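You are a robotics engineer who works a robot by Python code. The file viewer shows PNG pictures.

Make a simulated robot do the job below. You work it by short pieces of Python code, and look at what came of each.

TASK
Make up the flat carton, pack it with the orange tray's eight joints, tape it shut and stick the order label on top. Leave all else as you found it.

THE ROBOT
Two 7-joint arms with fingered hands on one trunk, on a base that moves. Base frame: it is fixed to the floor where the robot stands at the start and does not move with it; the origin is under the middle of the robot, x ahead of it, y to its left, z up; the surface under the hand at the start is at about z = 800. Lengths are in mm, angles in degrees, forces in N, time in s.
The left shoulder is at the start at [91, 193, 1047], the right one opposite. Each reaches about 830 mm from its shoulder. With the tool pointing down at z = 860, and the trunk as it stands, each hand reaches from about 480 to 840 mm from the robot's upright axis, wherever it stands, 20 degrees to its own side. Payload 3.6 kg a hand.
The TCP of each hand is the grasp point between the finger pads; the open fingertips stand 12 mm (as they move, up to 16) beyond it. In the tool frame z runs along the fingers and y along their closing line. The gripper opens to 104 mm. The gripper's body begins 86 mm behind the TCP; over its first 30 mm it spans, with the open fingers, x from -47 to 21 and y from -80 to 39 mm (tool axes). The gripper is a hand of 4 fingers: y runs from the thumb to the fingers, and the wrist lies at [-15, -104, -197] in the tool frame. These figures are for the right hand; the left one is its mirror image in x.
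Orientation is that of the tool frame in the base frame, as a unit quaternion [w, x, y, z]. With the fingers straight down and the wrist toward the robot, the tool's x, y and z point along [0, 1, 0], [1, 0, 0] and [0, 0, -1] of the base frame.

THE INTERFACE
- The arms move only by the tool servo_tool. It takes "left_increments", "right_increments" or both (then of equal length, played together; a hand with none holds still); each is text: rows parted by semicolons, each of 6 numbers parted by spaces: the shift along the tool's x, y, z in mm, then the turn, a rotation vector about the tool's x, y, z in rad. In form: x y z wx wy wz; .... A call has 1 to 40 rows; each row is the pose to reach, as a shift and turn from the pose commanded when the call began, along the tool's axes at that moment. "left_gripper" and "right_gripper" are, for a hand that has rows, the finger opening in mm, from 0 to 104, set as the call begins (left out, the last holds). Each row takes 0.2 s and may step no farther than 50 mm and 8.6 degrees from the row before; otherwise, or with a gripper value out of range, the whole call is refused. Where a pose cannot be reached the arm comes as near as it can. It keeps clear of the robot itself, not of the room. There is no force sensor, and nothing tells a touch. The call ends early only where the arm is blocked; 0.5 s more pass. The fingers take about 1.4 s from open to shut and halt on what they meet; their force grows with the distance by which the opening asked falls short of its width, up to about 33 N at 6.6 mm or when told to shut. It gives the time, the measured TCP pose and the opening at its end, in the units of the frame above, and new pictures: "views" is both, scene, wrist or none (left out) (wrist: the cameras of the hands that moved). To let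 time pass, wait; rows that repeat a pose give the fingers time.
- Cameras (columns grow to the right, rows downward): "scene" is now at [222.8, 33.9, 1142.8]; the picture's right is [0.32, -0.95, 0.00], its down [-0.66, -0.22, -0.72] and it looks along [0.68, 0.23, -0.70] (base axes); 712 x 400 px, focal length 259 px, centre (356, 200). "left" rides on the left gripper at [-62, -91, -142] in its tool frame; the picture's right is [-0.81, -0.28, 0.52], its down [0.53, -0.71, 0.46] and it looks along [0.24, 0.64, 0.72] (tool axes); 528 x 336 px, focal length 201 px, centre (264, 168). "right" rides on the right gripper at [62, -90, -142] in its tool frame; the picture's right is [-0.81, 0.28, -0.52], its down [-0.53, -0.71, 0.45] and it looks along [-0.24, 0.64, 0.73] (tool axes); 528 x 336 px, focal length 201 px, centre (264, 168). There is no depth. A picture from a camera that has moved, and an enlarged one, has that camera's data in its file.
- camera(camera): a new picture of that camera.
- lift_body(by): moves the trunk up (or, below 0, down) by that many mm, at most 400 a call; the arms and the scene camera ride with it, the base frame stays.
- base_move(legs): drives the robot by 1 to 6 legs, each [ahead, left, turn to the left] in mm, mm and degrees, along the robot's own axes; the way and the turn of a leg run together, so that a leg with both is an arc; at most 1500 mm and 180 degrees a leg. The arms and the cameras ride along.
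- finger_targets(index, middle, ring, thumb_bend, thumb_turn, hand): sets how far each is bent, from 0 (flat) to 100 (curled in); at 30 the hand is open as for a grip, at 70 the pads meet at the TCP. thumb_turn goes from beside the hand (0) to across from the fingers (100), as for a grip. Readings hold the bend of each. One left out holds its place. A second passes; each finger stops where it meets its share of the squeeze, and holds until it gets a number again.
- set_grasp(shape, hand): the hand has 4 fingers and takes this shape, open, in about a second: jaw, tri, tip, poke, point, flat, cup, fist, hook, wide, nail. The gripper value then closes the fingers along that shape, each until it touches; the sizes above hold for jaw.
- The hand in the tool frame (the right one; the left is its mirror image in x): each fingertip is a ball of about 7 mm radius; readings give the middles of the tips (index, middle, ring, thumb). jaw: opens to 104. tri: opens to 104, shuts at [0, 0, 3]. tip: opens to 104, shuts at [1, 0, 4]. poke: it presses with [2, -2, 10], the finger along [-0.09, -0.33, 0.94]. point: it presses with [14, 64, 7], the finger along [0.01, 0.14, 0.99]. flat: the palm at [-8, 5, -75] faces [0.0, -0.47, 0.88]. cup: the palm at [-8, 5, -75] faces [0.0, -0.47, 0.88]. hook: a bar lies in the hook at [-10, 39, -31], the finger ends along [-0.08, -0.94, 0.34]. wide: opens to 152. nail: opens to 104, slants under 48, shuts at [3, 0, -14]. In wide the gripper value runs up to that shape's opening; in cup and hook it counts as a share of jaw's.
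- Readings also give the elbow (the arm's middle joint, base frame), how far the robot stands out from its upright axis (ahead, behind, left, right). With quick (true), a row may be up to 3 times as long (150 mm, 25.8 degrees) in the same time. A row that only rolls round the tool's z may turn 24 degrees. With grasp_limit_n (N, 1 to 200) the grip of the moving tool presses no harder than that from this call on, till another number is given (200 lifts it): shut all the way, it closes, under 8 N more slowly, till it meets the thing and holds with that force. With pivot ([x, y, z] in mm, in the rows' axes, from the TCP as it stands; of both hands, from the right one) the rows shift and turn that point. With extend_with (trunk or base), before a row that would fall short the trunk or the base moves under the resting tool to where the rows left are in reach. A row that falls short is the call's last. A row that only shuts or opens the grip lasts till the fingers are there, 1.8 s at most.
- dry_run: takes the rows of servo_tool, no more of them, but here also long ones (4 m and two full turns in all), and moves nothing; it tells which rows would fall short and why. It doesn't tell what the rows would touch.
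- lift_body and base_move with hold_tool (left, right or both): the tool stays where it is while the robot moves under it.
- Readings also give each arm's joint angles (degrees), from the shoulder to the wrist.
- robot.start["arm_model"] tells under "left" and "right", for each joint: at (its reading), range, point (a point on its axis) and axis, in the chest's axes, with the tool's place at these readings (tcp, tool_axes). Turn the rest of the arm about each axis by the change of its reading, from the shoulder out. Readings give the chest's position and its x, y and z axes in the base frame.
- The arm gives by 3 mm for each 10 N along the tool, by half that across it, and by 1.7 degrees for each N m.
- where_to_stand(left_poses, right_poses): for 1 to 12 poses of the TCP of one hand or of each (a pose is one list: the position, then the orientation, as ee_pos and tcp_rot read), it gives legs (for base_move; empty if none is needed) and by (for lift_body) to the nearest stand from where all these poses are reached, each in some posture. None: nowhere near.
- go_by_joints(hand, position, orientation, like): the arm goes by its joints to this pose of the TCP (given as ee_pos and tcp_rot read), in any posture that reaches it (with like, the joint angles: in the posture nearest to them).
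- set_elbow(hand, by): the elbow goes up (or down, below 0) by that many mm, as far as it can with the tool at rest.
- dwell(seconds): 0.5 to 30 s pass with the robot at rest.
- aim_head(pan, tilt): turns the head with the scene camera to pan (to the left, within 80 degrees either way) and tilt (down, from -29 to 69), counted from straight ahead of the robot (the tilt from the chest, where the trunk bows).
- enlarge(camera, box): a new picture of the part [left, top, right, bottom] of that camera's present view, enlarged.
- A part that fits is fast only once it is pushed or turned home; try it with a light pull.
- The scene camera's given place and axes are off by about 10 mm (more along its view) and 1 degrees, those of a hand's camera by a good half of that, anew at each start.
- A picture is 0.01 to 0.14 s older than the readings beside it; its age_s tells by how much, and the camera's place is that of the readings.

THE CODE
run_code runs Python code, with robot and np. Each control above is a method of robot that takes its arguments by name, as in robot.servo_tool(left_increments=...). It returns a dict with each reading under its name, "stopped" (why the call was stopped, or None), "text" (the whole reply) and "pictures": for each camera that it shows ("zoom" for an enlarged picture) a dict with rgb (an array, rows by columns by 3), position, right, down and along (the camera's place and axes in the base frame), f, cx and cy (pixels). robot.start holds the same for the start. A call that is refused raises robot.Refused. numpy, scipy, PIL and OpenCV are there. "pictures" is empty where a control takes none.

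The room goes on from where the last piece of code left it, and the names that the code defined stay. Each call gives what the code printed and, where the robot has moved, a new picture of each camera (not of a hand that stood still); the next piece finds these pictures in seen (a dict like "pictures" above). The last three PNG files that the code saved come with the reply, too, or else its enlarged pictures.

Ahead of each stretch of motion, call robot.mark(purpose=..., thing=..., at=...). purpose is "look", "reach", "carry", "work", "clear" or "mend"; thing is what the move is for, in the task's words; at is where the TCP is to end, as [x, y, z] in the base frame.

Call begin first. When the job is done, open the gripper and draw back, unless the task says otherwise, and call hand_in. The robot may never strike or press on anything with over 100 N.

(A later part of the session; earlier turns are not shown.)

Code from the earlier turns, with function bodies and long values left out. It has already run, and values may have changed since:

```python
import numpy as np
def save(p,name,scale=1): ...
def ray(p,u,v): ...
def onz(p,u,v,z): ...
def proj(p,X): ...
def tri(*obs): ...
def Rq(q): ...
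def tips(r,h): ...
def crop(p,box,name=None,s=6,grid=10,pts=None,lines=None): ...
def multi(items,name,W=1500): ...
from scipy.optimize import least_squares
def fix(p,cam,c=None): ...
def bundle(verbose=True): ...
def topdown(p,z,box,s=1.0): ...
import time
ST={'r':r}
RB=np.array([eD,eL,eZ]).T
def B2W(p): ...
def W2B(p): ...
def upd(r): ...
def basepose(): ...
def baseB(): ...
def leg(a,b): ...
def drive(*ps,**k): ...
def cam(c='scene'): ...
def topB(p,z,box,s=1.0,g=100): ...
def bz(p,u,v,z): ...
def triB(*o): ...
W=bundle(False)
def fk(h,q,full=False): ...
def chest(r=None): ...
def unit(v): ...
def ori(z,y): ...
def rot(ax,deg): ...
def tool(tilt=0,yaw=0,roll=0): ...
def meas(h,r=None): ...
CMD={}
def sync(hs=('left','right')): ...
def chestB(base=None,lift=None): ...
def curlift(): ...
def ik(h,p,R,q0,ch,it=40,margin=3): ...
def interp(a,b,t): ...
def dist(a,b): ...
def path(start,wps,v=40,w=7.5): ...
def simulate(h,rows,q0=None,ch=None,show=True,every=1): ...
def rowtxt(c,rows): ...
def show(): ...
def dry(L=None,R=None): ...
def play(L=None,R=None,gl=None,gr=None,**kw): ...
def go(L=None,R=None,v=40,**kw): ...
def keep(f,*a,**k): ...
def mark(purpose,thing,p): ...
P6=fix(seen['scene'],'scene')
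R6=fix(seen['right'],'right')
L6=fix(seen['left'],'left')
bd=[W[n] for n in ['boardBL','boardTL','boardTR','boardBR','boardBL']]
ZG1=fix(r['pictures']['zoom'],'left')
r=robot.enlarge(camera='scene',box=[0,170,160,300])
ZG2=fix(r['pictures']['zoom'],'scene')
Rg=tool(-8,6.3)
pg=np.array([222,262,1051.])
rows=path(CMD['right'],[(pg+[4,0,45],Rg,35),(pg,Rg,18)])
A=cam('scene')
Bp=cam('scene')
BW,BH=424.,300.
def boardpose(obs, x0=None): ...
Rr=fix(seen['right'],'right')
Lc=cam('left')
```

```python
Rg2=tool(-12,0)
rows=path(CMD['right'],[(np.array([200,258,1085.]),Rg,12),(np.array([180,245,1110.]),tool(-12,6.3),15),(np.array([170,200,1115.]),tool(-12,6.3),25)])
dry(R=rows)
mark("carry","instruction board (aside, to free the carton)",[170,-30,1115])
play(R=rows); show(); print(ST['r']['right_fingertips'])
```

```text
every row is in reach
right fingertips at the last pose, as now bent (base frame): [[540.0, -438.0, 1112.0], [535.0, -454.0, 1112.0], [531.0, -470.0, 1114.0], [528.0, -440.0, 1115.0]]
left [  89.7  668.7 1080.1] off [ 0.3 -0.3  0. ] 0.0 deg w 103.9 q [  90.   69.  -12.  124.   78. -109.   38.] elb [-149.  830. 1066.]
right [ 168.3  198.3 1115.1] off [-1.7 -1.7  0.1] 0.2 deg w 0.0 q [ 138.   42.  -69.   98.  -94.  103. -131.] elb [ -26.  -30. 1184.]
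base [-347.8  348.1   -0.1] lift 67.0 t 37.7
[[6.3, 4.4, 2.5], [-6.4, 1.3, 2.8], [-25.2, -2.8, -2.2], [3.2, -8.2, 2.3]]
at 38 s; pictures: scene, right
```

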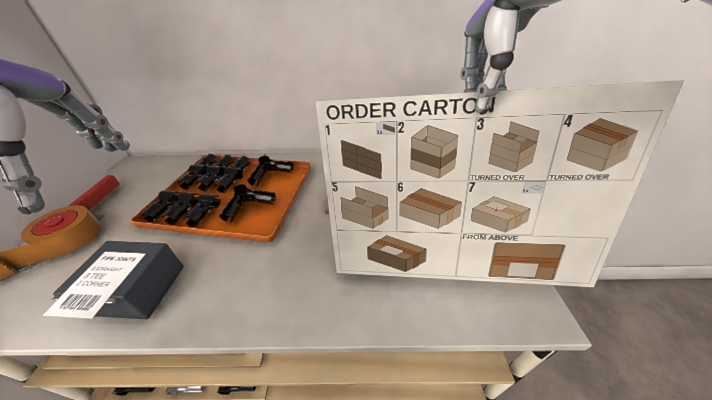

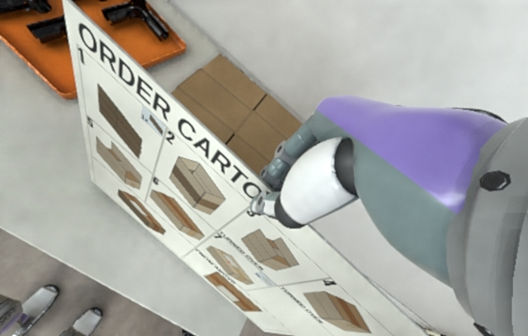

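```python
Sp=fix(seen['scene'],'scene');Rr=fix(seen['right'],'right')
x=boardpose([(Sp,'TL',316,101),(Sp,'TR',683.5,80),(Sp,'BL',336.5,272.5),(Sp,'BR',594,287),(Rr,'BL',91,179.5)])
print('wheels',[bz(Rr,u,v,z) for u,v,z in [(55,287,70),(100,310,70),(3,298,250)]])
rows=path(CMD['right'],[(np.array([170,60,1115.]),tool(-10,6.3),25),(np.array([180,-40,1110.]),tool(-10,6.3),20)])
dry(R=rows); o=simulate('right',rows,every=3)
```

```text
top [ 174.1  201.9 1128.6] yaw,lean,roll [-7.9 15.1 -4.6] res 1.4
{'TL': [203.0, 411.0, 1111.0], 'TR': [145.0, -7.0, 1146.0], 'BL': [122.0, 399.0, 823.0], 'BR': [64.0, -20.0, 857.0]}
wheels [array([-234.9,  435.3,   70. ]), array([-234.1,  240.5,   70. ]), array([-260.9,  497.3,  250. ])]
every row is in reach
right fingertips at the last pose, as now bent (base frame): [[469.0, -667.0, 1107.0], [463.0, -679.0, 1108.0], [455.0, -697.0, 1112.0], [457.0, -667.0, 1110.0]]
0 [ 170.  177. 1115.] err 0 0 q [ 137.   45.  -68.   99.  -93.  103. -134.] elb [ -37.  -45. 1180.] wr [ 110.  155. 1329.]
3 [ 170.  107. 1115.] err 0 0 q [ 136.   54.  -67.   98.  -93.  102. -143.] elb [ -70.  -81. 1168.] wr [ 106.   84. 1328.]
6 [ 172.   43. 1114.] err 0 0 q [ 135.   61.  -66.   94.  -93.  101. -153.] elb [ -97. -103. 1159.] wr [ 105.   21. 1326.]
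9 [ 177.   -7. 1112.] err 0 0 q [ 135.   64.  -66.   88.  -94.  100. -162.] elb [-110. -112. 1155.] wr [ 110.  -29. 1324.]
11 [ 180.  -40. 1110.] err 0 0 q [ 135.   65.  -66.   83.  -94.   99. -169.] elb [-115. -115. 1153.] wr [ 113.  -62. 1322.]
at 38 s; pictures: scene
```

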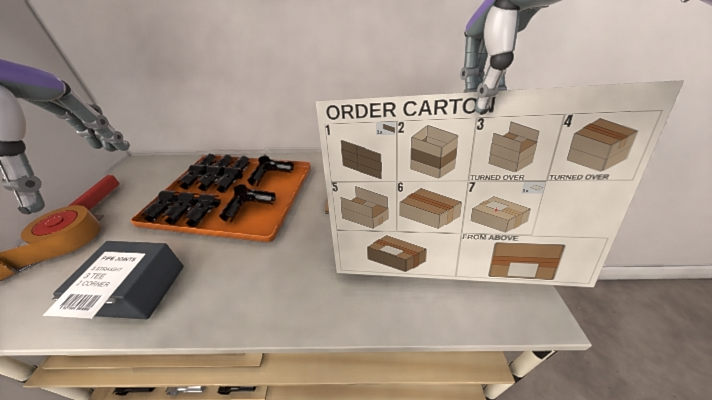

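```python
Rl=tool(15,-15)
rr=path(CMD['right'],[(np.array([170,80,1135.]),tool(-10,3),22),(np.array([170,-50,1135.]),tool(-8,0),18)])
ll=[CMD['left']]*2+path(CMD['left'],[(np.array([200,560,1020.]),tool(8,-8),35),(np.array([380,300,880.]),Rl,35),(np.array([410,245,840.]),Rl,25)])
print(len(rr),len(ll))
n=max(len(rr),len(ll)); dry(L=ll+[ll[-1]]*(n-len(ll)),R=rr+[rr[-1]]*(n-len(rr)))
mark("reach","flat carton",[410,245,816])
play(L=ll,R=rr,gl=0); show(); print(ST['r']['left_fingertips'],ST['r']['right_fingertips'])
```

```text
14 20
every row is in reach
left fingertips at the last pose, as now bent (base frame): [[822.0, -519.0, 855.0], [833.0, -506.0, 854.0], [842.0, -492.0, 858.0], [732.0, -449.0, 825.0]]
right fingertips at the last pose, as now bent (base frame): [[457.0, -674.0, 1132.0], [449.0, -685.0, 1133.0], [440.0, -702.0, 1137.0], [445.0, -672.0, 1135.0]]
left [411.3 243.9 841.3] off [ 1.3 -1.1  1.3] 0.3 deg w 0.3 q [104. -12. -64.  28.  29. -41.  35.] elb [  24.  451. 1034.]
right [ 169.3  -51.6 1135.2] off [-0.7 -1.6  0.2] 0.4 deg w 0.0 q [ 136.   66.  -64.   85.  -97.  102. -164.] elb [-126. -118. 1162.]
base [-347.8  348.1   -0.1] lift 67.0 t 42.2
[[-5.9, 0.7, 2.6], [11.9, 0.7, 2.5], [27.2, 3.5, 0.4], [1.9, 2.5, 0.6]] [[6.1, 5.1, 3.0], [-11.8, 2.3, 2.1], [-25.8, -2.4, -0.1], [1.7, -8.0, 2.0]]
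at 42 s; pictures: scene, right, left
```

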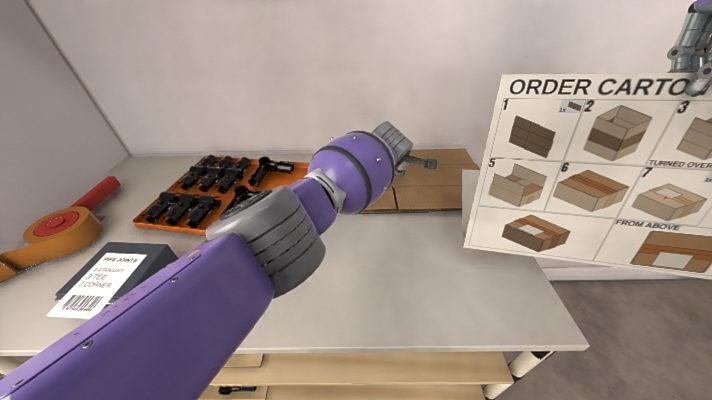

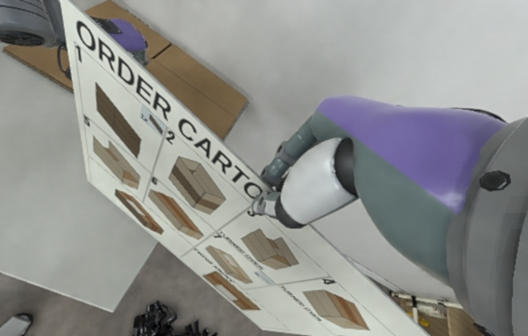

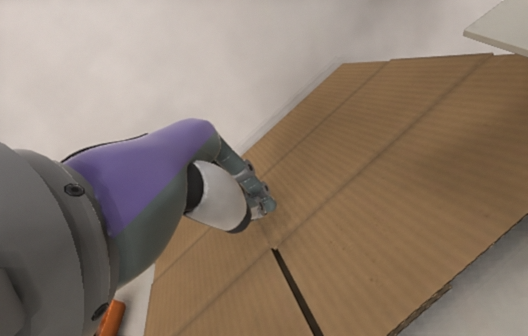

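```python
def tipsB(h): return np.array([W2B(t) for t in tips(ST['r'],h)])
mark("reach","flat carton",[410,235,812])
go(L=[([410,235,821],Rl,12),([410,235,812],Rl,4.5)]); show(); print(tipsB('left'))
```

```text
left [409.2 233.7 822.6] off [-0.8 -1.3 10.6] 0.7 deg w 0.3 q [106. -18. -68.  14.  35. -33.  33.] elb [  13.  414. 1042.]
right [ 169.   -51.3 1135.8] off [-1.  -1.3  0.8] 0.5 deg w 0.0 q [ 136.   66.  -64.   85.  -97.  102. -164.] elb [-123. -118. 1164.]
base [-347.8  348.1   -0.1] lift 67.0 t 43.5
[[407.6 228.1 819.8]
 [414.8 244.9 820.7]
 [419.6 259.1 823.2]
 [412.1 234.2 824.4]]
at 43 s; pictures: scene, left
```

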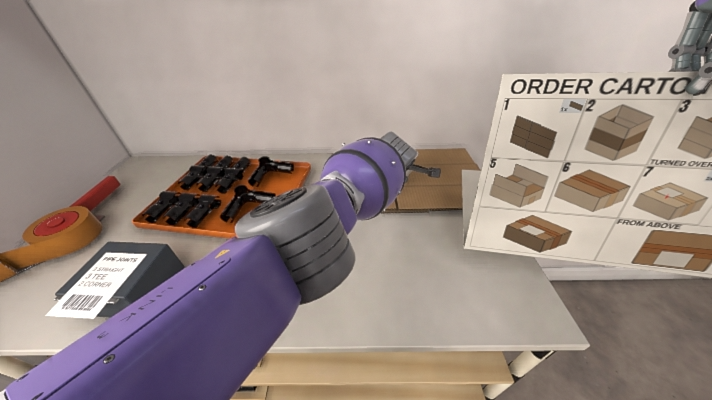

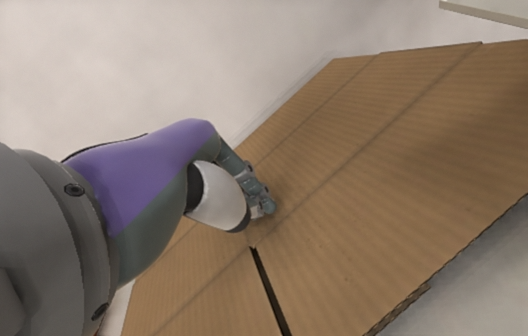

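```python
ll=path(CMD['left'],[([405,235,819.5],Rl,8),([380,233,819.5],Rl,13),([130,210,819.5],Rl,25),([105,208,819.5],Rl,13)])
dry(L=ll)
mark("carry","flat carton",[105,208,820])
play(L=ll); show(); print(tipsB('left'))
```

```text
every row is in reach
left fingertips at the last pose, as now bent (base frame): [[474.0, -417.0, 822.0], [486.0, -404.0, 823.0], [496.0, -392.0, 826.0], [481.0, -412.0, 827.0]]
left [104.9 207.9 825.2] off [-0.1 -0.1  5.7] 0.5 deg w 0.3 q [ 96.   6. -92. 113.  11. -94.  86.] elb [ 15. 549. 972.]
right [ 169.4  -51.1 1135.7] off [-0.6 -1.1  0.7] 0.4 deg w 0.0 q [ 137.   66.  -66.   85.  -97.  102. -164.] elb [-125. -119. 1161.]
base [-347.8  348.1   -0.1] lift 67.0 t 47.3
[[102.6 200.8 823. ]
 [110.1 217.4 821.8]
 [115.2 233.3 825.7]
 [111.  206.4 830. ]]
at 47 s; pictures: scene, left
```

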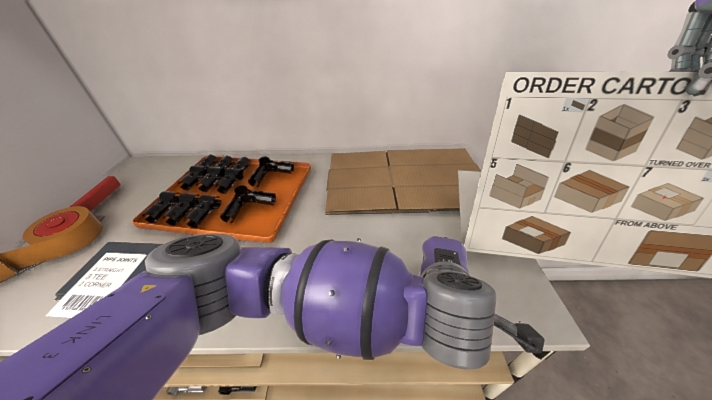

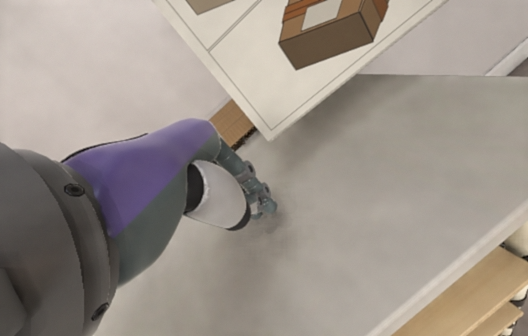

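```python
print(ST['r']['text'][:400])
d=robot.dry_run(left_increments='0 0 0 0 0 0'); print(d)
d=robot.dry_run(left_increments='0 0 1000 0 0 0'); print(d['text'])
print(np.array(tips(ST['r'],'left')))
Sp=fix(seen['scene'],'scene')
r=robot.enlarge(camera='scene',box=[310,135,490,230]); Z=fix(r['pictures']['zoom'],'scene'); crop(Z,(0,0,712,400),'a.png',2,50)
```

```text
time_s: 47.3
left_ee_pos: [477.6, -412.7, 825.2]
left_tcp_rot: [0.119, 0.877, 0.46, 0.062]
left_grip_width: 0.3
left_shape: jaw
left_bend: [72.0, 71.0, 71.0, 78.0, 100.0]
left_fingertips: [[-7.4, -0.9, 2.0], [10.5, 1.6, 4.0], [27.2, 3.5, 0.4], [0.1, 7.4, -2.9]]
left_joint angles: [95.8, 6.3, -91.9, 113.1, 11.4, -94.4, 86.3]
left_elbow: [508.4, -60.9, 972.3]
right_ee_pos: [450.6, -678.3, 1135.7]
ri
{'stopped': None, 'text': 'every row is in reach\nleft fingertips at the last pose, as now bent (base frame): [[473.0, -418.0, 823.0], [485.0, -406.0, 822.0], [496.0, -392.0, 826.0], [483.0, -416.0, 830.0]]', 'every row is in reach': '', 'left fingertips at the last pose, as now bent (base frame)': [[473.0, -418.0, 823.0], [485.0, -406.0, 822.0], [496.0, -392.0, 826.0], [483.0, -416.0, 830.0]], 'pictures': {}}
left hand would fall short: row 1 (row 1: joint 2 at its end (1 is at the shoulder); short by 687.0 mm and 0.0 degrees; no clear posture reaches the last pose from here; with extend_with the robot looks for a place from which the rows are in reach)
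left fingertips at the last pose, as now bent (base frame): [[691.0, -567.0, -142.0], [703.0, -555.0, -143.0], [714.0, -542.0, -138.0], [701.0, -566.0, -135.0]]
[[ 473.1 -418.6  823. ]
 [ 485.7 -405.5  821.8]
 [ 495.9 -392.3  825.7]
 [ 482.9 -416.2  830. ]]
at 47 s; pictures: scene, a.png
```

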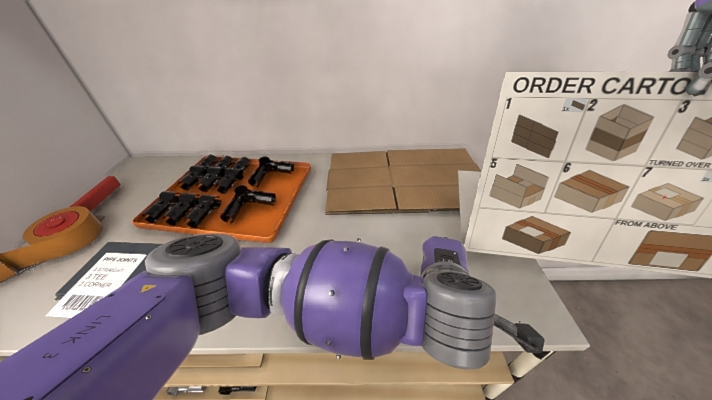

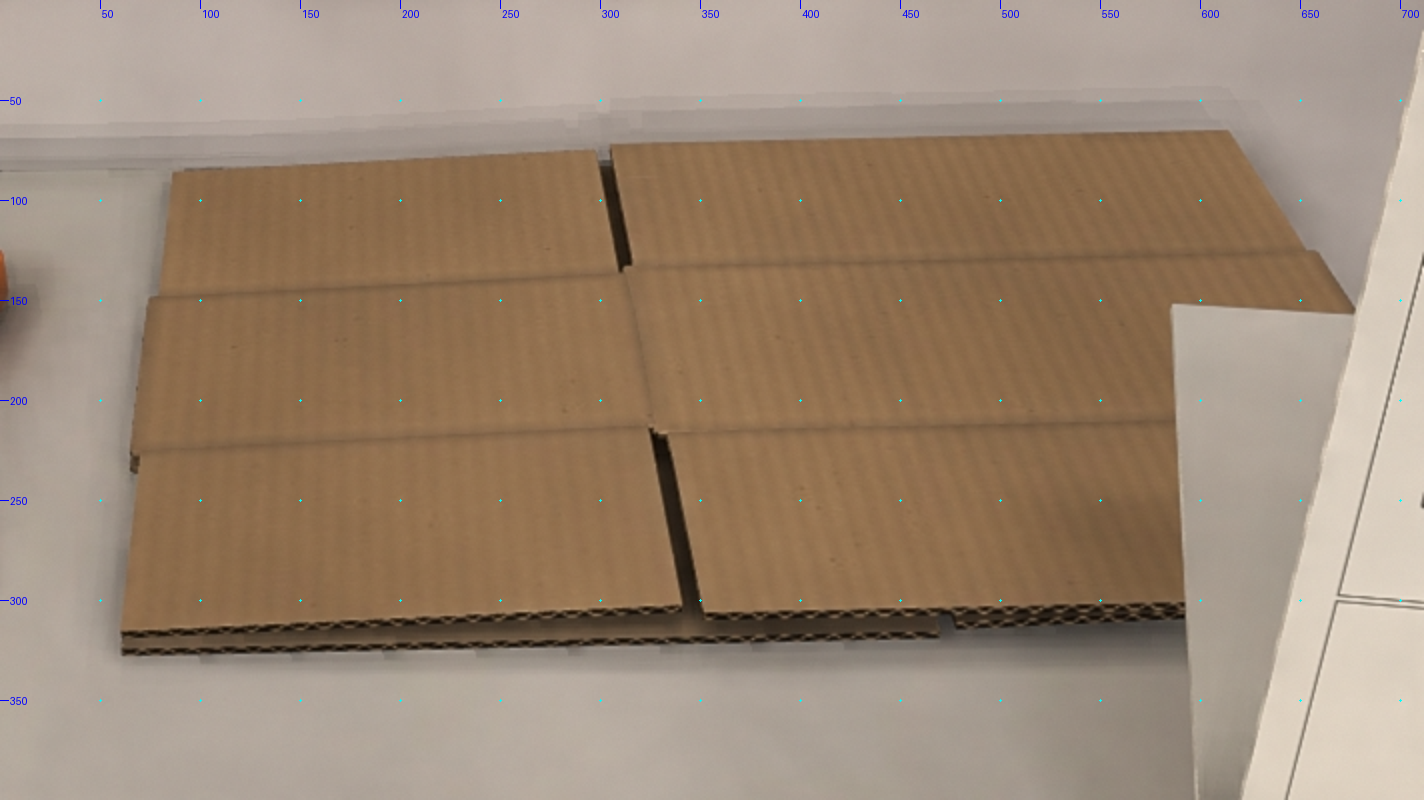

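```python
def drytips(h,row):
    d=robot.dry_run(**{h+'_increments':row})
    k=[k for k in d if 'fingertips at the last pose' in k][0]
    return np.array(d[k],float)
def getcmd(h):
    t0=drytips(h,'0 0 0 0 0 0'); loc=np.array(ST['r'][h+'_fingertips'])
    zz=(drytips(h,'0 0 2000 0 0 0')-t0).mean(0); yy=(drytips(h,'0 2000 0 0 0 0')-t0).mean(0)
    R=ori(zz,yy); p=(t0-loc@R.T).mean(0)
    return W2B(p),RB.T@R
def recheck(hs=('left','right'),force=False):
    for h in hs:
        t0=drytips(h,'0 0 0 0 0 0'); loc=np.array(ST['r'][h+'_fingertips'])
        p=W2B((t0-loc@(RB@CMD[h][1]).T).mean(0))
        if force or np.linalg.norm(p-CMD[h][0])>0.9:
            c=getcmd(h); d=dist(c,CMD[h])
            if d[0]>1.5 or d[1]>0.5: print('  cmd of',h,'changed by',c[0]-CMD[h][0],'%.1f deg'%d[1])
            CMD[h]=c
t=time.time(); recheck(force=True); print(time.time()-t)
LOG=[]
def play(L=None,R=None,gl=None,gr=None,**kw):
    n=max(len(L or []),len(R or []))
    rows={h:list(x)+[x[-1]]*(n-len(x)) for h,x in (('left',L),('right',R)) if x}
    for s in range(0,n,40):
        k=dict(kw)
        for h in rows: k[h+'_increments']=rowtxt(CMD[h],rows[h][s:s+40])
        if s==0:
            if gl is not None: k['left_gripper']=gl
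            if gr is not None: k['right_gripper']=gr
        r=upd(robot.servo_tool(**k)); LOG.append(r['text'])
        extra=[ln for ln in r['text'].split('\n') if ln.split(':')[0] not in robot.start]
        if extra: print('NOTE',extra)
        for h in rows: CMD[h]=rows[h][s:s+40][-1]
        recheck(tuple(rows),force=bool(r['stopped']))
        if r['stopped']: return False
    return True
def keep(f,*a,**k):
    r=upd(f(*a,**k)); sync(); recheck(force=True); return r
show()
for n,(u,v) in dict(FL=(61,328),FLtop=(61,316),Dslot=(470,320),BLt=(87,86)).items(): print(n,bz(Z,u,v,801),bz(Z,u,v,810))
mark("mend","flat carton",[365,228,816])
go(L=[([200,215,845],Rl,35),([355,228,840],Rl,35),([365,228,826],Rl,12),([365,228,817],Rl,4.5)],gl=6); show(); print(tipsB('left'))
```

```text
Traceback (most recent call last):
  File "code30", line 19, in <module>
    t=time.time(); recheck(force=True); print(time.time()-t)
                   ~~~~~~~^^^^^^^^^^^^
  File "code30", line 16, in recheck
    c=getcmd(h); d=dist(c,CMD[h])
  File "code30", line 8, in getcmd
    zz=(drytips(h,'0 0 2000 0 0 0')-t0).mean(0); yy=(drytips(h,'0 2000 0 0 0 0')-t0).mean(0)
        ~~~~~~~^^^^^^^^^^^^^^^^^^^^
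  File "code30", line 3, in drytips
    d=robot.dry_run(**{h+'_increments':row})
Refused: 2000.0 is not a number from -1500 to 1500
at 47 s; pictures: scene
```

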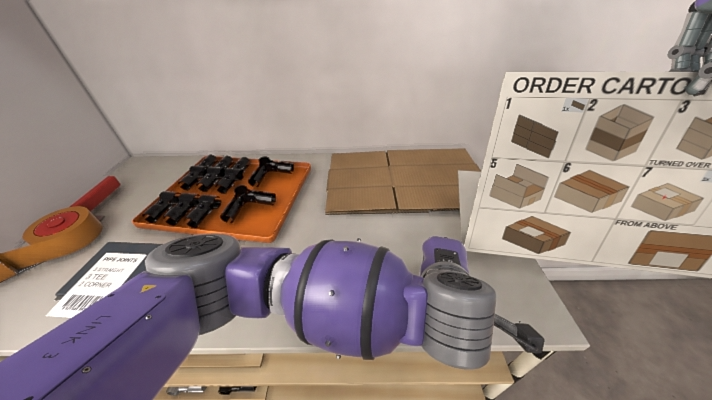

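```python
def getcmd(h):
    t0=drytips(h,'0 0 0 0 0 0'); loc=np.array(ST['r'][h+'_fingertips'])
    zz=(drytips(h,'0 0 800 0 0 0')-t0).mean(0); yy=(drytips(h,'0 800 0 0 0 0')-t0).mean(0)
    R=ori(zz,yy); p=(t0-loc@R.T).mean(0)
    return W2B(p),RB.T@R
t=time.time(); recheck(force=True); print(time.time()-t)
LOG=[]
def play(L=None,R=None,gl=None,gr=None,**kw):
    n=max(len(L or []),len(R or []))
    rows={h:list(x)+[x[-1]]*(n-len(x)) for h,x in (('left',L),('right',R)) if x}
    for s in range(0,n,40):
        k=dict(kw)
        for h in rows: k[h+'_increments']=rowtxt(CMD[h],rows[h][s:s+40])
        if s==0:
            if gl is not None: k['left_gripper']=gl
            if gr is not None: k['right_gripper']=gr
        r=upd(robot.servo_tool(**k)); LOG.append(r['text'])
        extra=[ln for ln in r['text'].split('\n') if ln.split(':')[0] not in robot.start]
        if extra: print('NOTE',extra)
        for h in rows: CMD[h]=rows[h][s:s+40][-1]
        recheck(tuple(rows),force=bool(r['stopped']))
        if r['stopped']: return False
    return True
def keep(f,*a,**k):
    r=upd(f(*a,**k)); sync(); recheck(force=True); return r
show()
for n,(u,v) in dict(FL=(61,328),FLtop=(61,316),Dslot=(470,320),BLt=(87,86)).items(): print(n,bz(Z,u,v,801),bz(Z,u,v,810))
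mark("mend","flat carton",[365,228,816])
go(L=[([200,215,845],Rl,35),([355,228,840],Rl,35),([365,228,826],Rl,12),([365,228,817],Rl,4.5)],gl=6); show(); print(tipsB('left'))
```

```text
cmd of left changed by [-0.3  0.   5.8] 0.3 deg
5.574398994445801
left [104.9 207.9 825.2] off [ 0.2 -0.1 -0.1] 0.2 deg w 0.3 q [ 96.   6. -92. 113.  11. -94.  86.] elb [ 15. 549. 972.]
right [ 169.4  -51.1 1135.7] off [-0.7 -0.8  0.1] 0.3 deg w 0.0 q [ 137.   66.  -66.   85.  -97.  102. -164.] elb [-125. -119. 1161.]
base [-347.8  348.1   -0.1] lift 67.0 t 47.3
FL [302.  435.4 801. ] [292.6 433.8 810. ]
FLtop [312.8 436.4 801. ] [303.3 434.7 810. ]
Dslot [303.1 181.6 801. ] [293.7 185.1 810. ]
BLt [593.1 438.3 801. ] [577.8 436.6 810. ]
NOTE ["left joints allow a turn about the tool's z of: [30.0, -40.0]"]
left [366.5 228.4 822.3] off [1.5 0.4 5.3] 0.7 deg w 4.0 q [104.  -3. -82.  51.  29. -48.  57.] elb [  30.  497. 1017.]
right [ 168.9  -50.9 1136.6] off [-1.2 -0.6  1. ] 0.2 deg w 0.0 q [ 138.   66.  -65.   84.  -97.  102. -164.] elb [-123. -118. 1162.]
base [-347.8  348.2   -0.1] lift 67.0 t 49.8
[[366.4 222.6 821.6]
 [375.3 237.9 821.9]
 [383.8 251.5 825.1]
 [372.7 228.4 827.8]]
at 50 s; pictures: scene, left
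```

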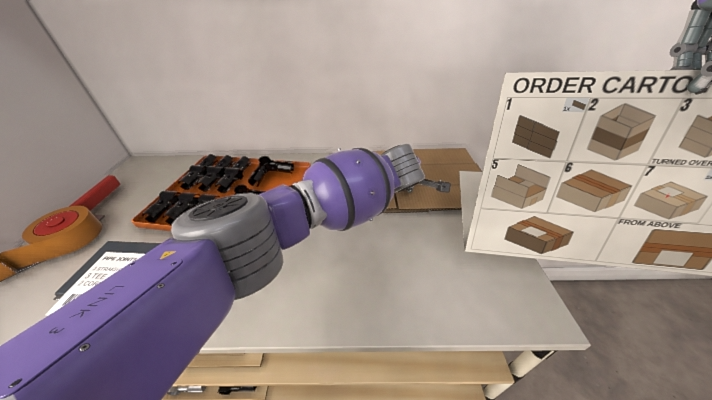

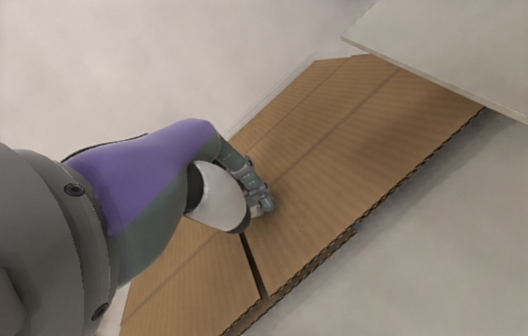

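```python
mark("carry","flat carton",[60,200,818])
go(L=[([355,227,817.5],Rl,10),([290,221,817.5],Rl,22)]); show(); print(tipsB('left'))
```

```text
NOTE ["left joints allow a turn about the tool's z of: [40.0, -60.0]"]
left [292.2 221.  821.2] off [2.2 0.  3.7] 0.8 deg w 4.2 q [102.   5. -86.  77.  21. -63.  70.] elb [  33.  540. 1003.]
right [ 169.3  -51.2 1136.3] off [-0.8 -0.9  0.7] 0.2 deg w 0.0 q [ 138.   66.  -65.   84.  -97.  102. -164.] elb [-123. -118. 1162.]
base [-347.8  348.1   -0.1] lift 67.0 t 51.3
[[292.1 215.2 820.5]
 [301.9 230.  820.8]
 [309.5 244.1 824. ]
 [298.4 221.  826.8]]
at 51 s; pictures: scene, left
```

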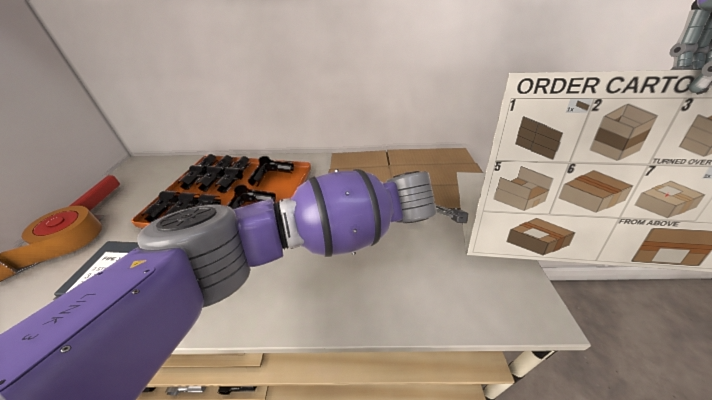

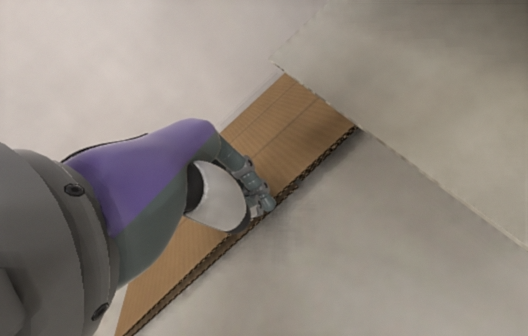

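```python
def zoom(c,box,name=None,s=1.5,grid=50,pts=None,lines=None):
    p=fix(robot.enlarge(camera=c,box=box)['pictures']['zoom'],c)
    if name: crop(p,(0,0,p['rgb'].shape[1],p['rgb'].shape[0]),name,s,grid,pts,lines)
    return p
Z1=zoom('left',[200,150,330,240],'a.png',2,0,tips(ST['r'],'left'))
Z2=zoom('right',[0,0,264,168],'b.png',2,0)
print(ST['r']['left_bend'],ST['r']['left_fingertips'],ST['r']['right_fingertips'])
Sp=cam('scene')
```

```text
[72.0, 70.0, 67.0, 76.0, 100.0] [[-5.7, 1.2, 1.1], [11.1, 6.7, 2.3], [26.7, 11.2, 0.3], [1.6, 7.3, -3.7]] [[5.4, 4.4, 2.9], [-12.0, 1.8, 3.4], [-26.3, 0.9, 0.3], [-1.3, -8.5, 1.2]]
at 51 s; pictures: a.png, b.png
```

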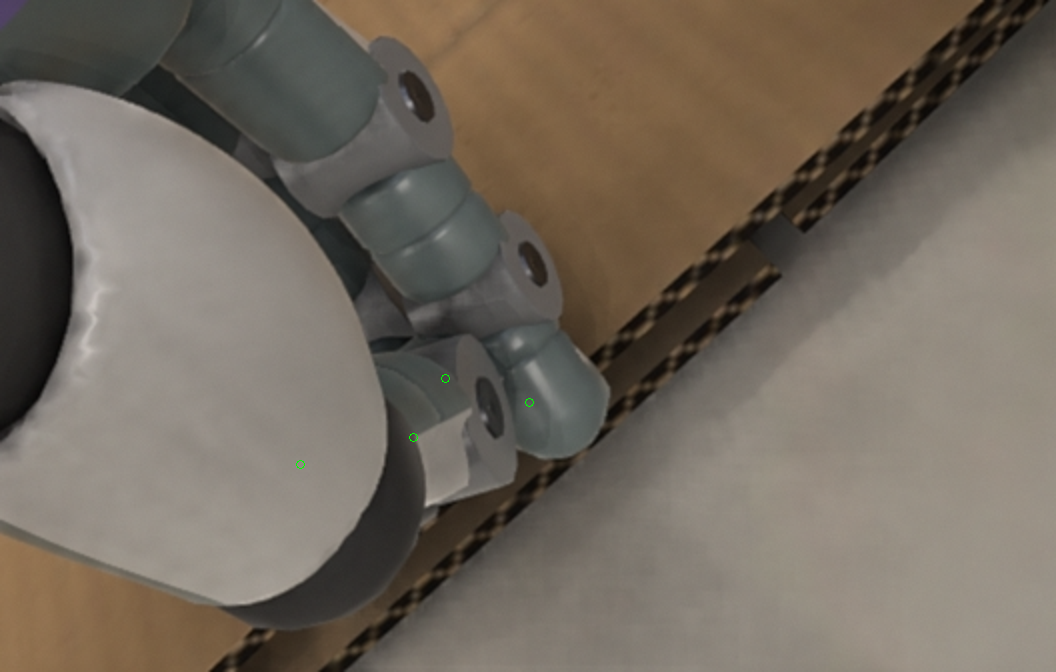

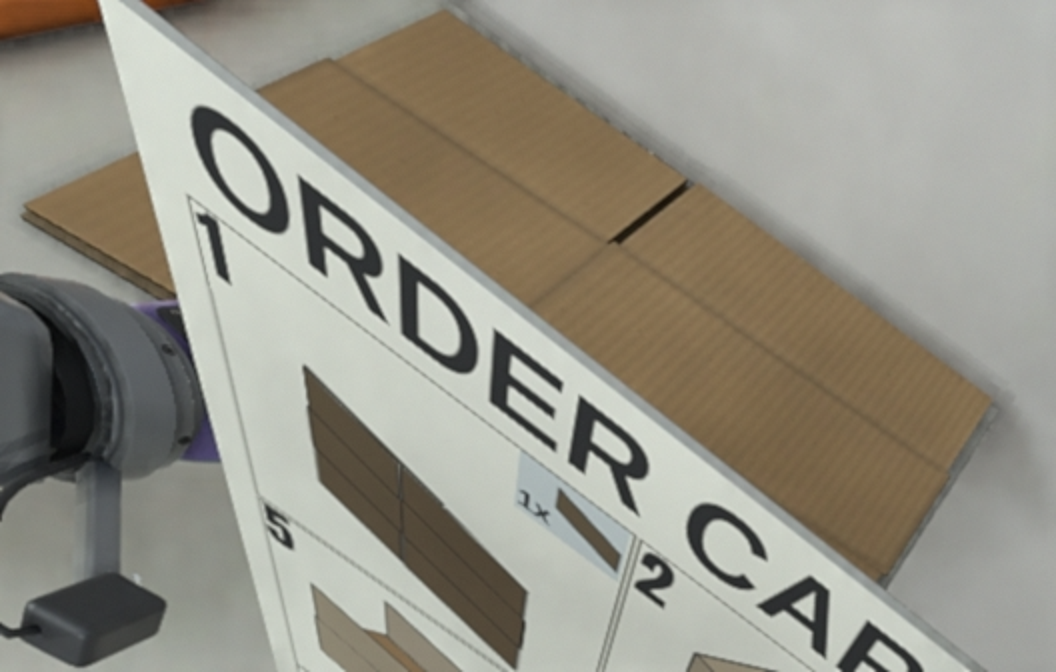

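```python
mark("mend","flat carton",[305,240,805])
Rl=tool(18,-15)
go(L=[([296,228,835],None,10),([305,240,860],Rl,15)])
r=upd(robot.finger_targets(index=32,middle=32,ring=32,thumb_bend=20,thumb_turn=0,hand='left'))
print(r['left_fingertips']); print(tipsB('left')); show()
```

```text
NOTE ["left joints allow a turn about the tool's z of: [40.0, -80.0]"]
[[-7.1, 51.9, 4.3], [11.0, 54.6, 4.4], [26.3, 57.2, 0.2], [-41.5, -67.6, -7.8]]
[[352.2 220.5 872. ]
 [359.4 237.3 872.8]
 [364.6 251.8 877.7]
 [230.  217.9 846.5]]
left [305.1 240.6 860.1] off [0.1 0.6 0.1] 0.2 deg w 110.6 q [104.   9. -83.  81.  23. -64.  68.] elb [  36.  562. 1018.]
right [ 169.8  -52.1 1136.3] off [-0.3 -1.8  0.7] 0.2 deg w 0.0 q [ 138.   66.  -65.   84.  -97.  102. -164.] elb [-123. -118. 1162.]
base [-347.8  348.1   -0.1] lift 67.0 t 54.0
at 54 s; pictures: scene, left
```

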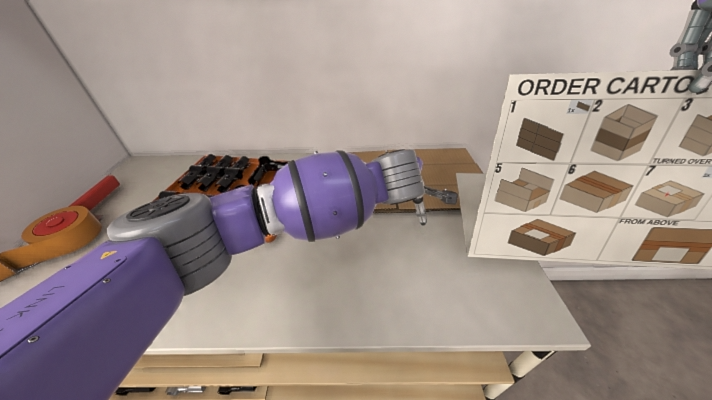

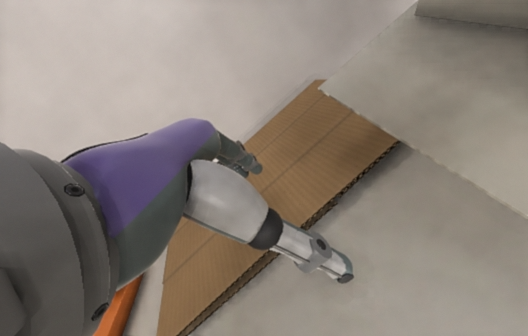

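```python
Rl=tool(9,-22)
def tcp_for(h,R,X,idx=(0,1)):
    return np.array(X,float)-R@np.mean([ST['r'][h+'_fingertips'][i] for i in idx],axis=0)
p0=tcp_for('left',Rl,[375,232,821])
mark("mend","flat carton",p0)
go(L=[(p0+[0,0,12],Rl,20),(p0+[0,0,-4.5],Rl,6)]); show(); print(tipsB('left'))
mark("carry","flat carton",p0+[-300,-25,0])
go(L=[(p0+[-8,0,-4.5],Rl,8),(p0+[-40,-3,-4.5],Rl,16)]); show(); print(tipsB('left'))
```

```text
NOTE ["left joints allow a turn about the tool's z of: [60.0, -60.0]"]
left [324.8 249.7 815.7] off [-0.1 -0.5  3.2] 0.4 deg w 140.4 q [105.   6. -84.  66.  39. -52.  50.] elb [  34.  547. 1020.]
right [ 169.2  -51.1 1136.4] off [-0.9 -0.8  0.8] 0.2 deg w 0.0 q [ 138.   66.  -65.   84.  -97.  102. -164.] elb [-123. -118. 1162.]
base [-347.8  348.2   -0.1] lift 67.0 t 55.5
[[373.1 223.7 820.3]
 [380.8 240.  821.9]
 [387.  253.1 824.8]
 [234.8 175.7 871.8]]
NOTE ["left joints allow a turn about the tool's z of: [80.0, -80.0]"]
left [284.6 245.9 816.5] off [-0.2 -1.3  4. ] 1.1 deg w 148.3 q [103.  10. -85.  78.  33. -58.  58.] elb [  30.  566. 1014.]
right [ 169.   -51.4 1136.3] off [-1.1 -1.1  0.7] 0.2 deg w 0.0 q [ 138.   66.  -65.   84.  -97.  102. -164.] elb [-122. -120. 1158.]
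base [-347.8  348.1   -0.1] lift 67.0 t 56.8
[[332.8 219.8 821.7]
 [339.8 237.7 821.4]
 [346.7 249.2 826.3]
 [197.4 165.2 893.4]]
at 57 s; pictures: scene, left
```

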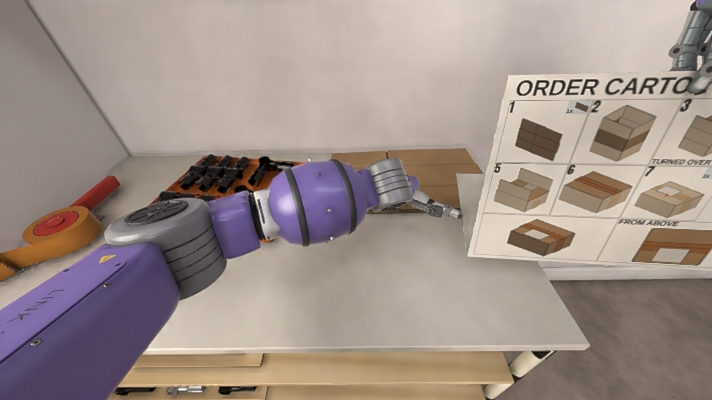

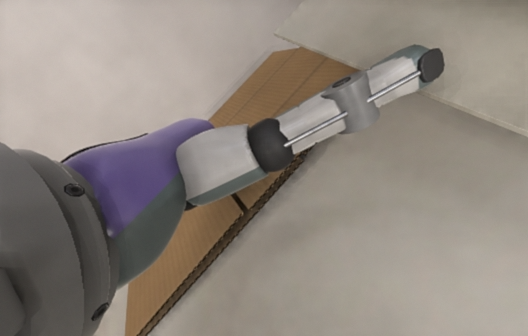

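```python
Rl=tool(33,0)
thumb=np.array([0,-28,3.])
p1=np.array([280,290,822])-Rl@thumb
mark("mend","flat carton",p1)
go(L=[([284,262,838],None,15),([280,290,862],tool(22,-8),25)])
go(L=[(p1+[0,0,12],Rl,15),(p1,Rl,12),(p1,Rl),(p1,Rl)],gl=40); show(); print(ST['r']['left_fingertips']); print(tipsB('left'))
Z1=zoom('left',[170,130,370,280],'a.png',2.5,50,tips(ST['r'],'left'))
Zs=zoom('scene',[310,135,490,230]); Zr=zoom('right',[0,0,264,168])
```

```text
NOTE ["left joints allow a turn about the tool's z of: [60.0, -110.0]"]
NOTE ["left joints allow a turn about the tool's z of: [90.0, -100.0]"]
left [300.6 289.5 840.8] off [-1.3 -0.5  1. ] 0.2 deg w 39.0 q [ 97.  12. -89.  89.  -5. -77.  90.] elb [ 19. 581. 983.]
right [ 169.7  -51.3 1136. ] off [-0.4 -1.   0.4] 0.2 deg w 0.0 q [ 137.   66.  -65.   84.  -97.  101. -164.] elb [-125. -118. 1164.]
base [-347.8  348.2   -0.1] lift 67.0 t 61.3
[[-5.6, 27.3, 4.6], [10.4, 27.3, 4.2], [27.3, 27.9, 0.3], [0.3, -28.0, 3.7]]
[[326.  283.9 851.8]
 [325.8 299.9 852.1]
 [324.2 316.8 855.7]
 [279.1 289.8 822.5]]
at 61 s; pictures: scene, left, a.png
```

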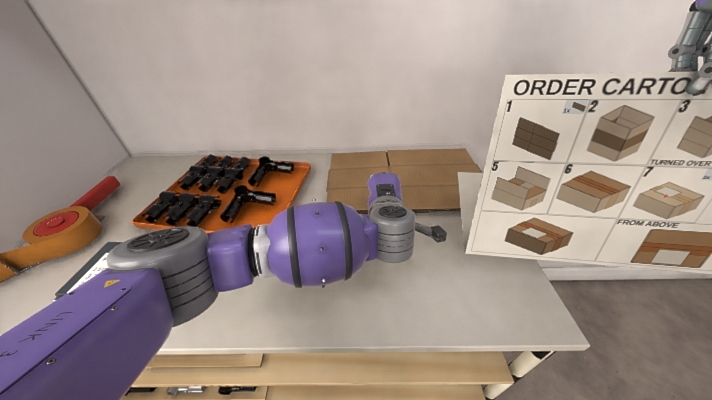

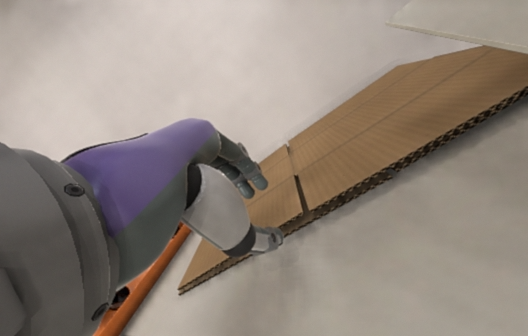

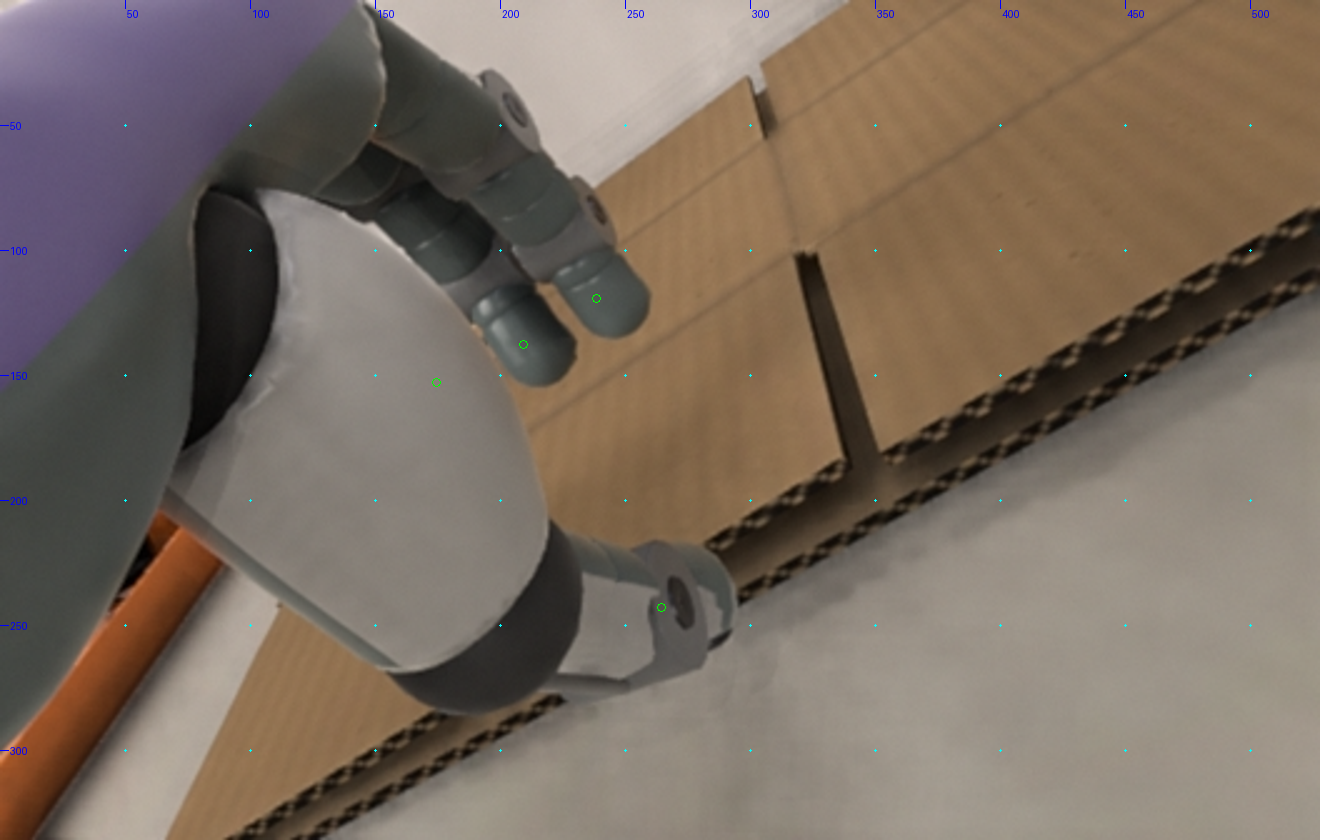

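```python
Lp=fix(seen['left'],'left')
print('top W corner',triB((Z1,338,184),(Z,340,302)))
print('top L corner',triB((Z1,352,181),(Z,351,305)))
print('crease B',triB((Z1,318,102),(Z,325,214)))
print('bottom edge',bz(Z1,352,210,801),bz(Z1,352,210,803))
print('FL',triB((Lp,179,293),(Z,61,328)))
print('BRtop',triB((Lp,397,65),(Z,615,66)))
```

```text
top W corner (array([311.6, 262.1, 809.1]), [0.8, 0.8])
top L corner (array([308.4, 255.8, 809.2]), [1.0, 1.0])
crease B (array([401.1, 261.8, 809.3]), [0.9, 0.9])
bottom edge [301.5 262.2 801. ] [298.7 261.5 803. ]
FL (array([306.6, 435.8, 798.8]), [1.7, 1.7])
BRtop (array([592.3,   1.4, 811.4]), [0.5, 0.5])
at 61 s; pictures: none, as the robot has not moved
```

```python
thumb=np.array(ST['r']['left_fingertips'][3])
T_=lambda X,R=None:(np.array(X,float)-(Rl if R is None else R)@thumb,Rl if R is None else R)
mark("reach","flat carton's upper flap",T_([303,290,813])[0])
go(L=[T_([288,290,810])+(8,),T_([297,290,809.5])+(5,),T_([303,290,812])+(3.5,)]); show(); print(tipsB('left'))
Z1=zoom('left',[170,130,370,280],'a.png',2.5,50,tips(ST['r'],'left'))
```

```text
NOTE ["left joints allow a turn about the tool's z of: [90.0, -80.0]"]
left [324.7 289.8 829.8] off [ 0.3  0.1 -0.6] 0.2 deg w 38.9 q [ 97.  11. -88.  82.  -5. -71.  90.] elb [ 21. 571. 981.]
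right [ 169.6  -51.4 1136.1] off [-0.5 -1.1  0.5] 0.2 deg w 0.0 q [ 137.   66.  -65.   84.  -97.  101. -164.] elb [-125. -118. 1164.]
base [-347.8  348.2   -0.1] lift 67.0 t 63.0
[[350.1 284.2 840.8]
 [349.9 300.2 841.1]
 [348.4 317.1 844.7]
 [303.2 290.1 811.5]]
at 63 s; pictures: scene, left, a.png
```

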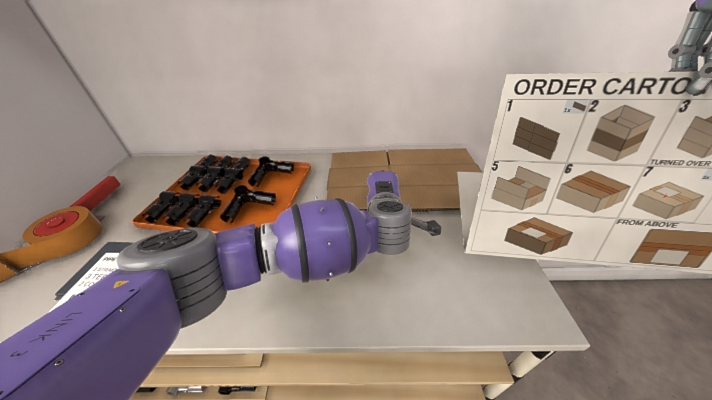

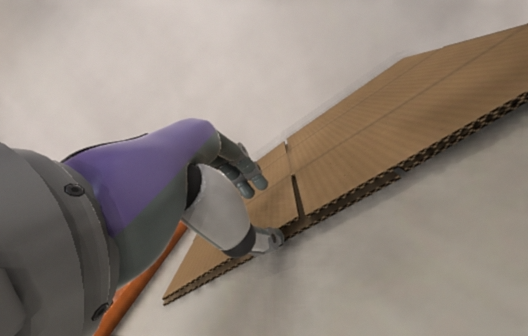

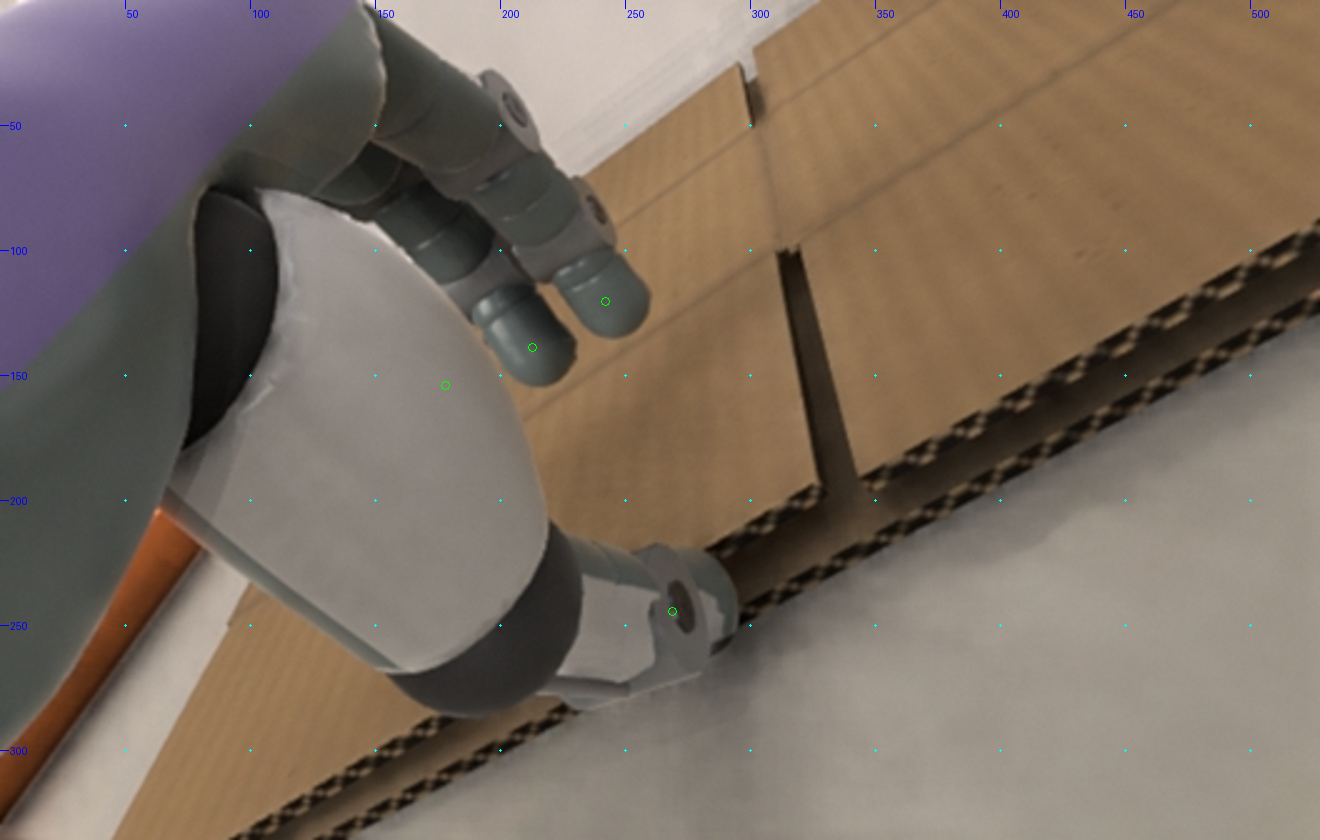

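```python
go(L=[T_([316,290,821])+(4,)]); show(); print(tipsB('left'))
Z1=zoom('left',[170,130,370,280],'a.png',2,50,tips(ST['r'],'left'))
```

```text
NOTE ["left joints allow a turn about the tool's z of: [80.0, -80.0]"]
left [338.3 290.8 840.1] off [1.7 1.  1.1] 0.2 deg w 39.5 q [ 98.  10. -87.  79.  -4. -69.  88.] elb [ 22. 566. 986.]
right [ 169.7  -51.3 1136. ] off [-0.4 -1.   0.4] 0.2 deg w 0.0 q [ 137.   66.  -65.   84.  -97.  101. -164.] elb [-125. -118. 1164.]
base [-347.8  348.1   -0.1] lift 67.0 t 64.1
[[363.7 285.2 851.1]
 [363.5 301.2 851.4]
 [361.9 318.1 855. ]
 [316.8 291.1 821.8]]
at 64 s; pictures: scene, left, a.png
```

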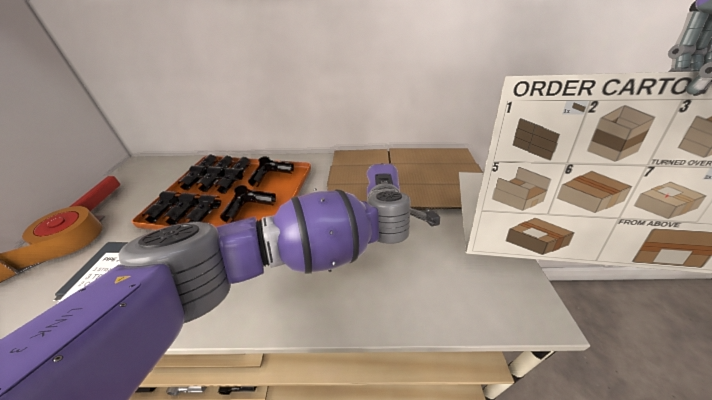

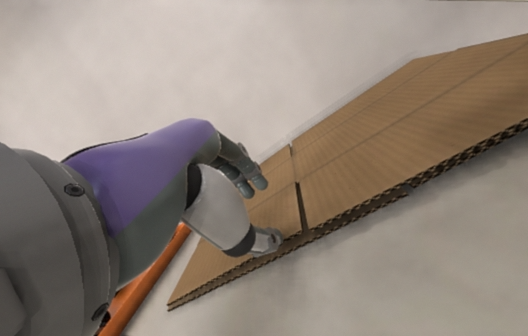

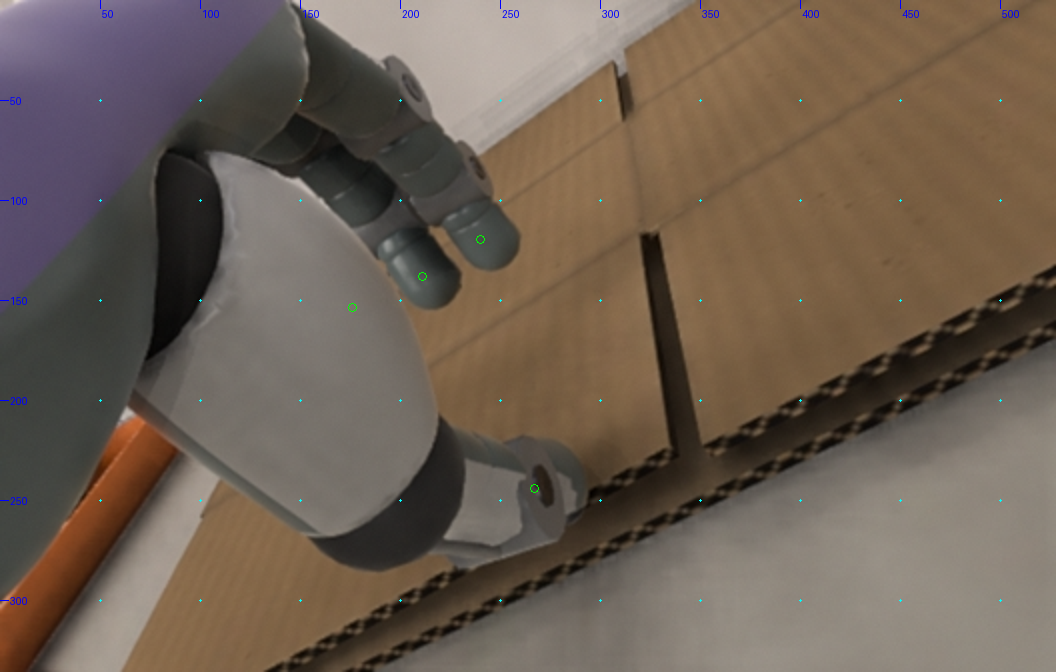

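```python
Lp=fix(seen['left'],'left')
print('bottom edge',bz(Z1,350,256,801),'FL',bz(Lp,168,311,801))
print('top corner', [bz(Z1,336,226,z) for z in (812,815,818)])
Zs=zoom('scene',[310,135,490,230],'a.png',2,50); Zr=zoom('right',[0,0,264,168],'b.png',2,50)
```

```text
bottom edge [316.6 269.5 801. ] FL [326.5 440.7 801. ]
top corner [array([320.3, 267.8, 812. ]), array([316.2, 266.5, 815. ]), array([312. , 265.2, 818. ])]
at 64 s; pictures: a.png, b.png
```

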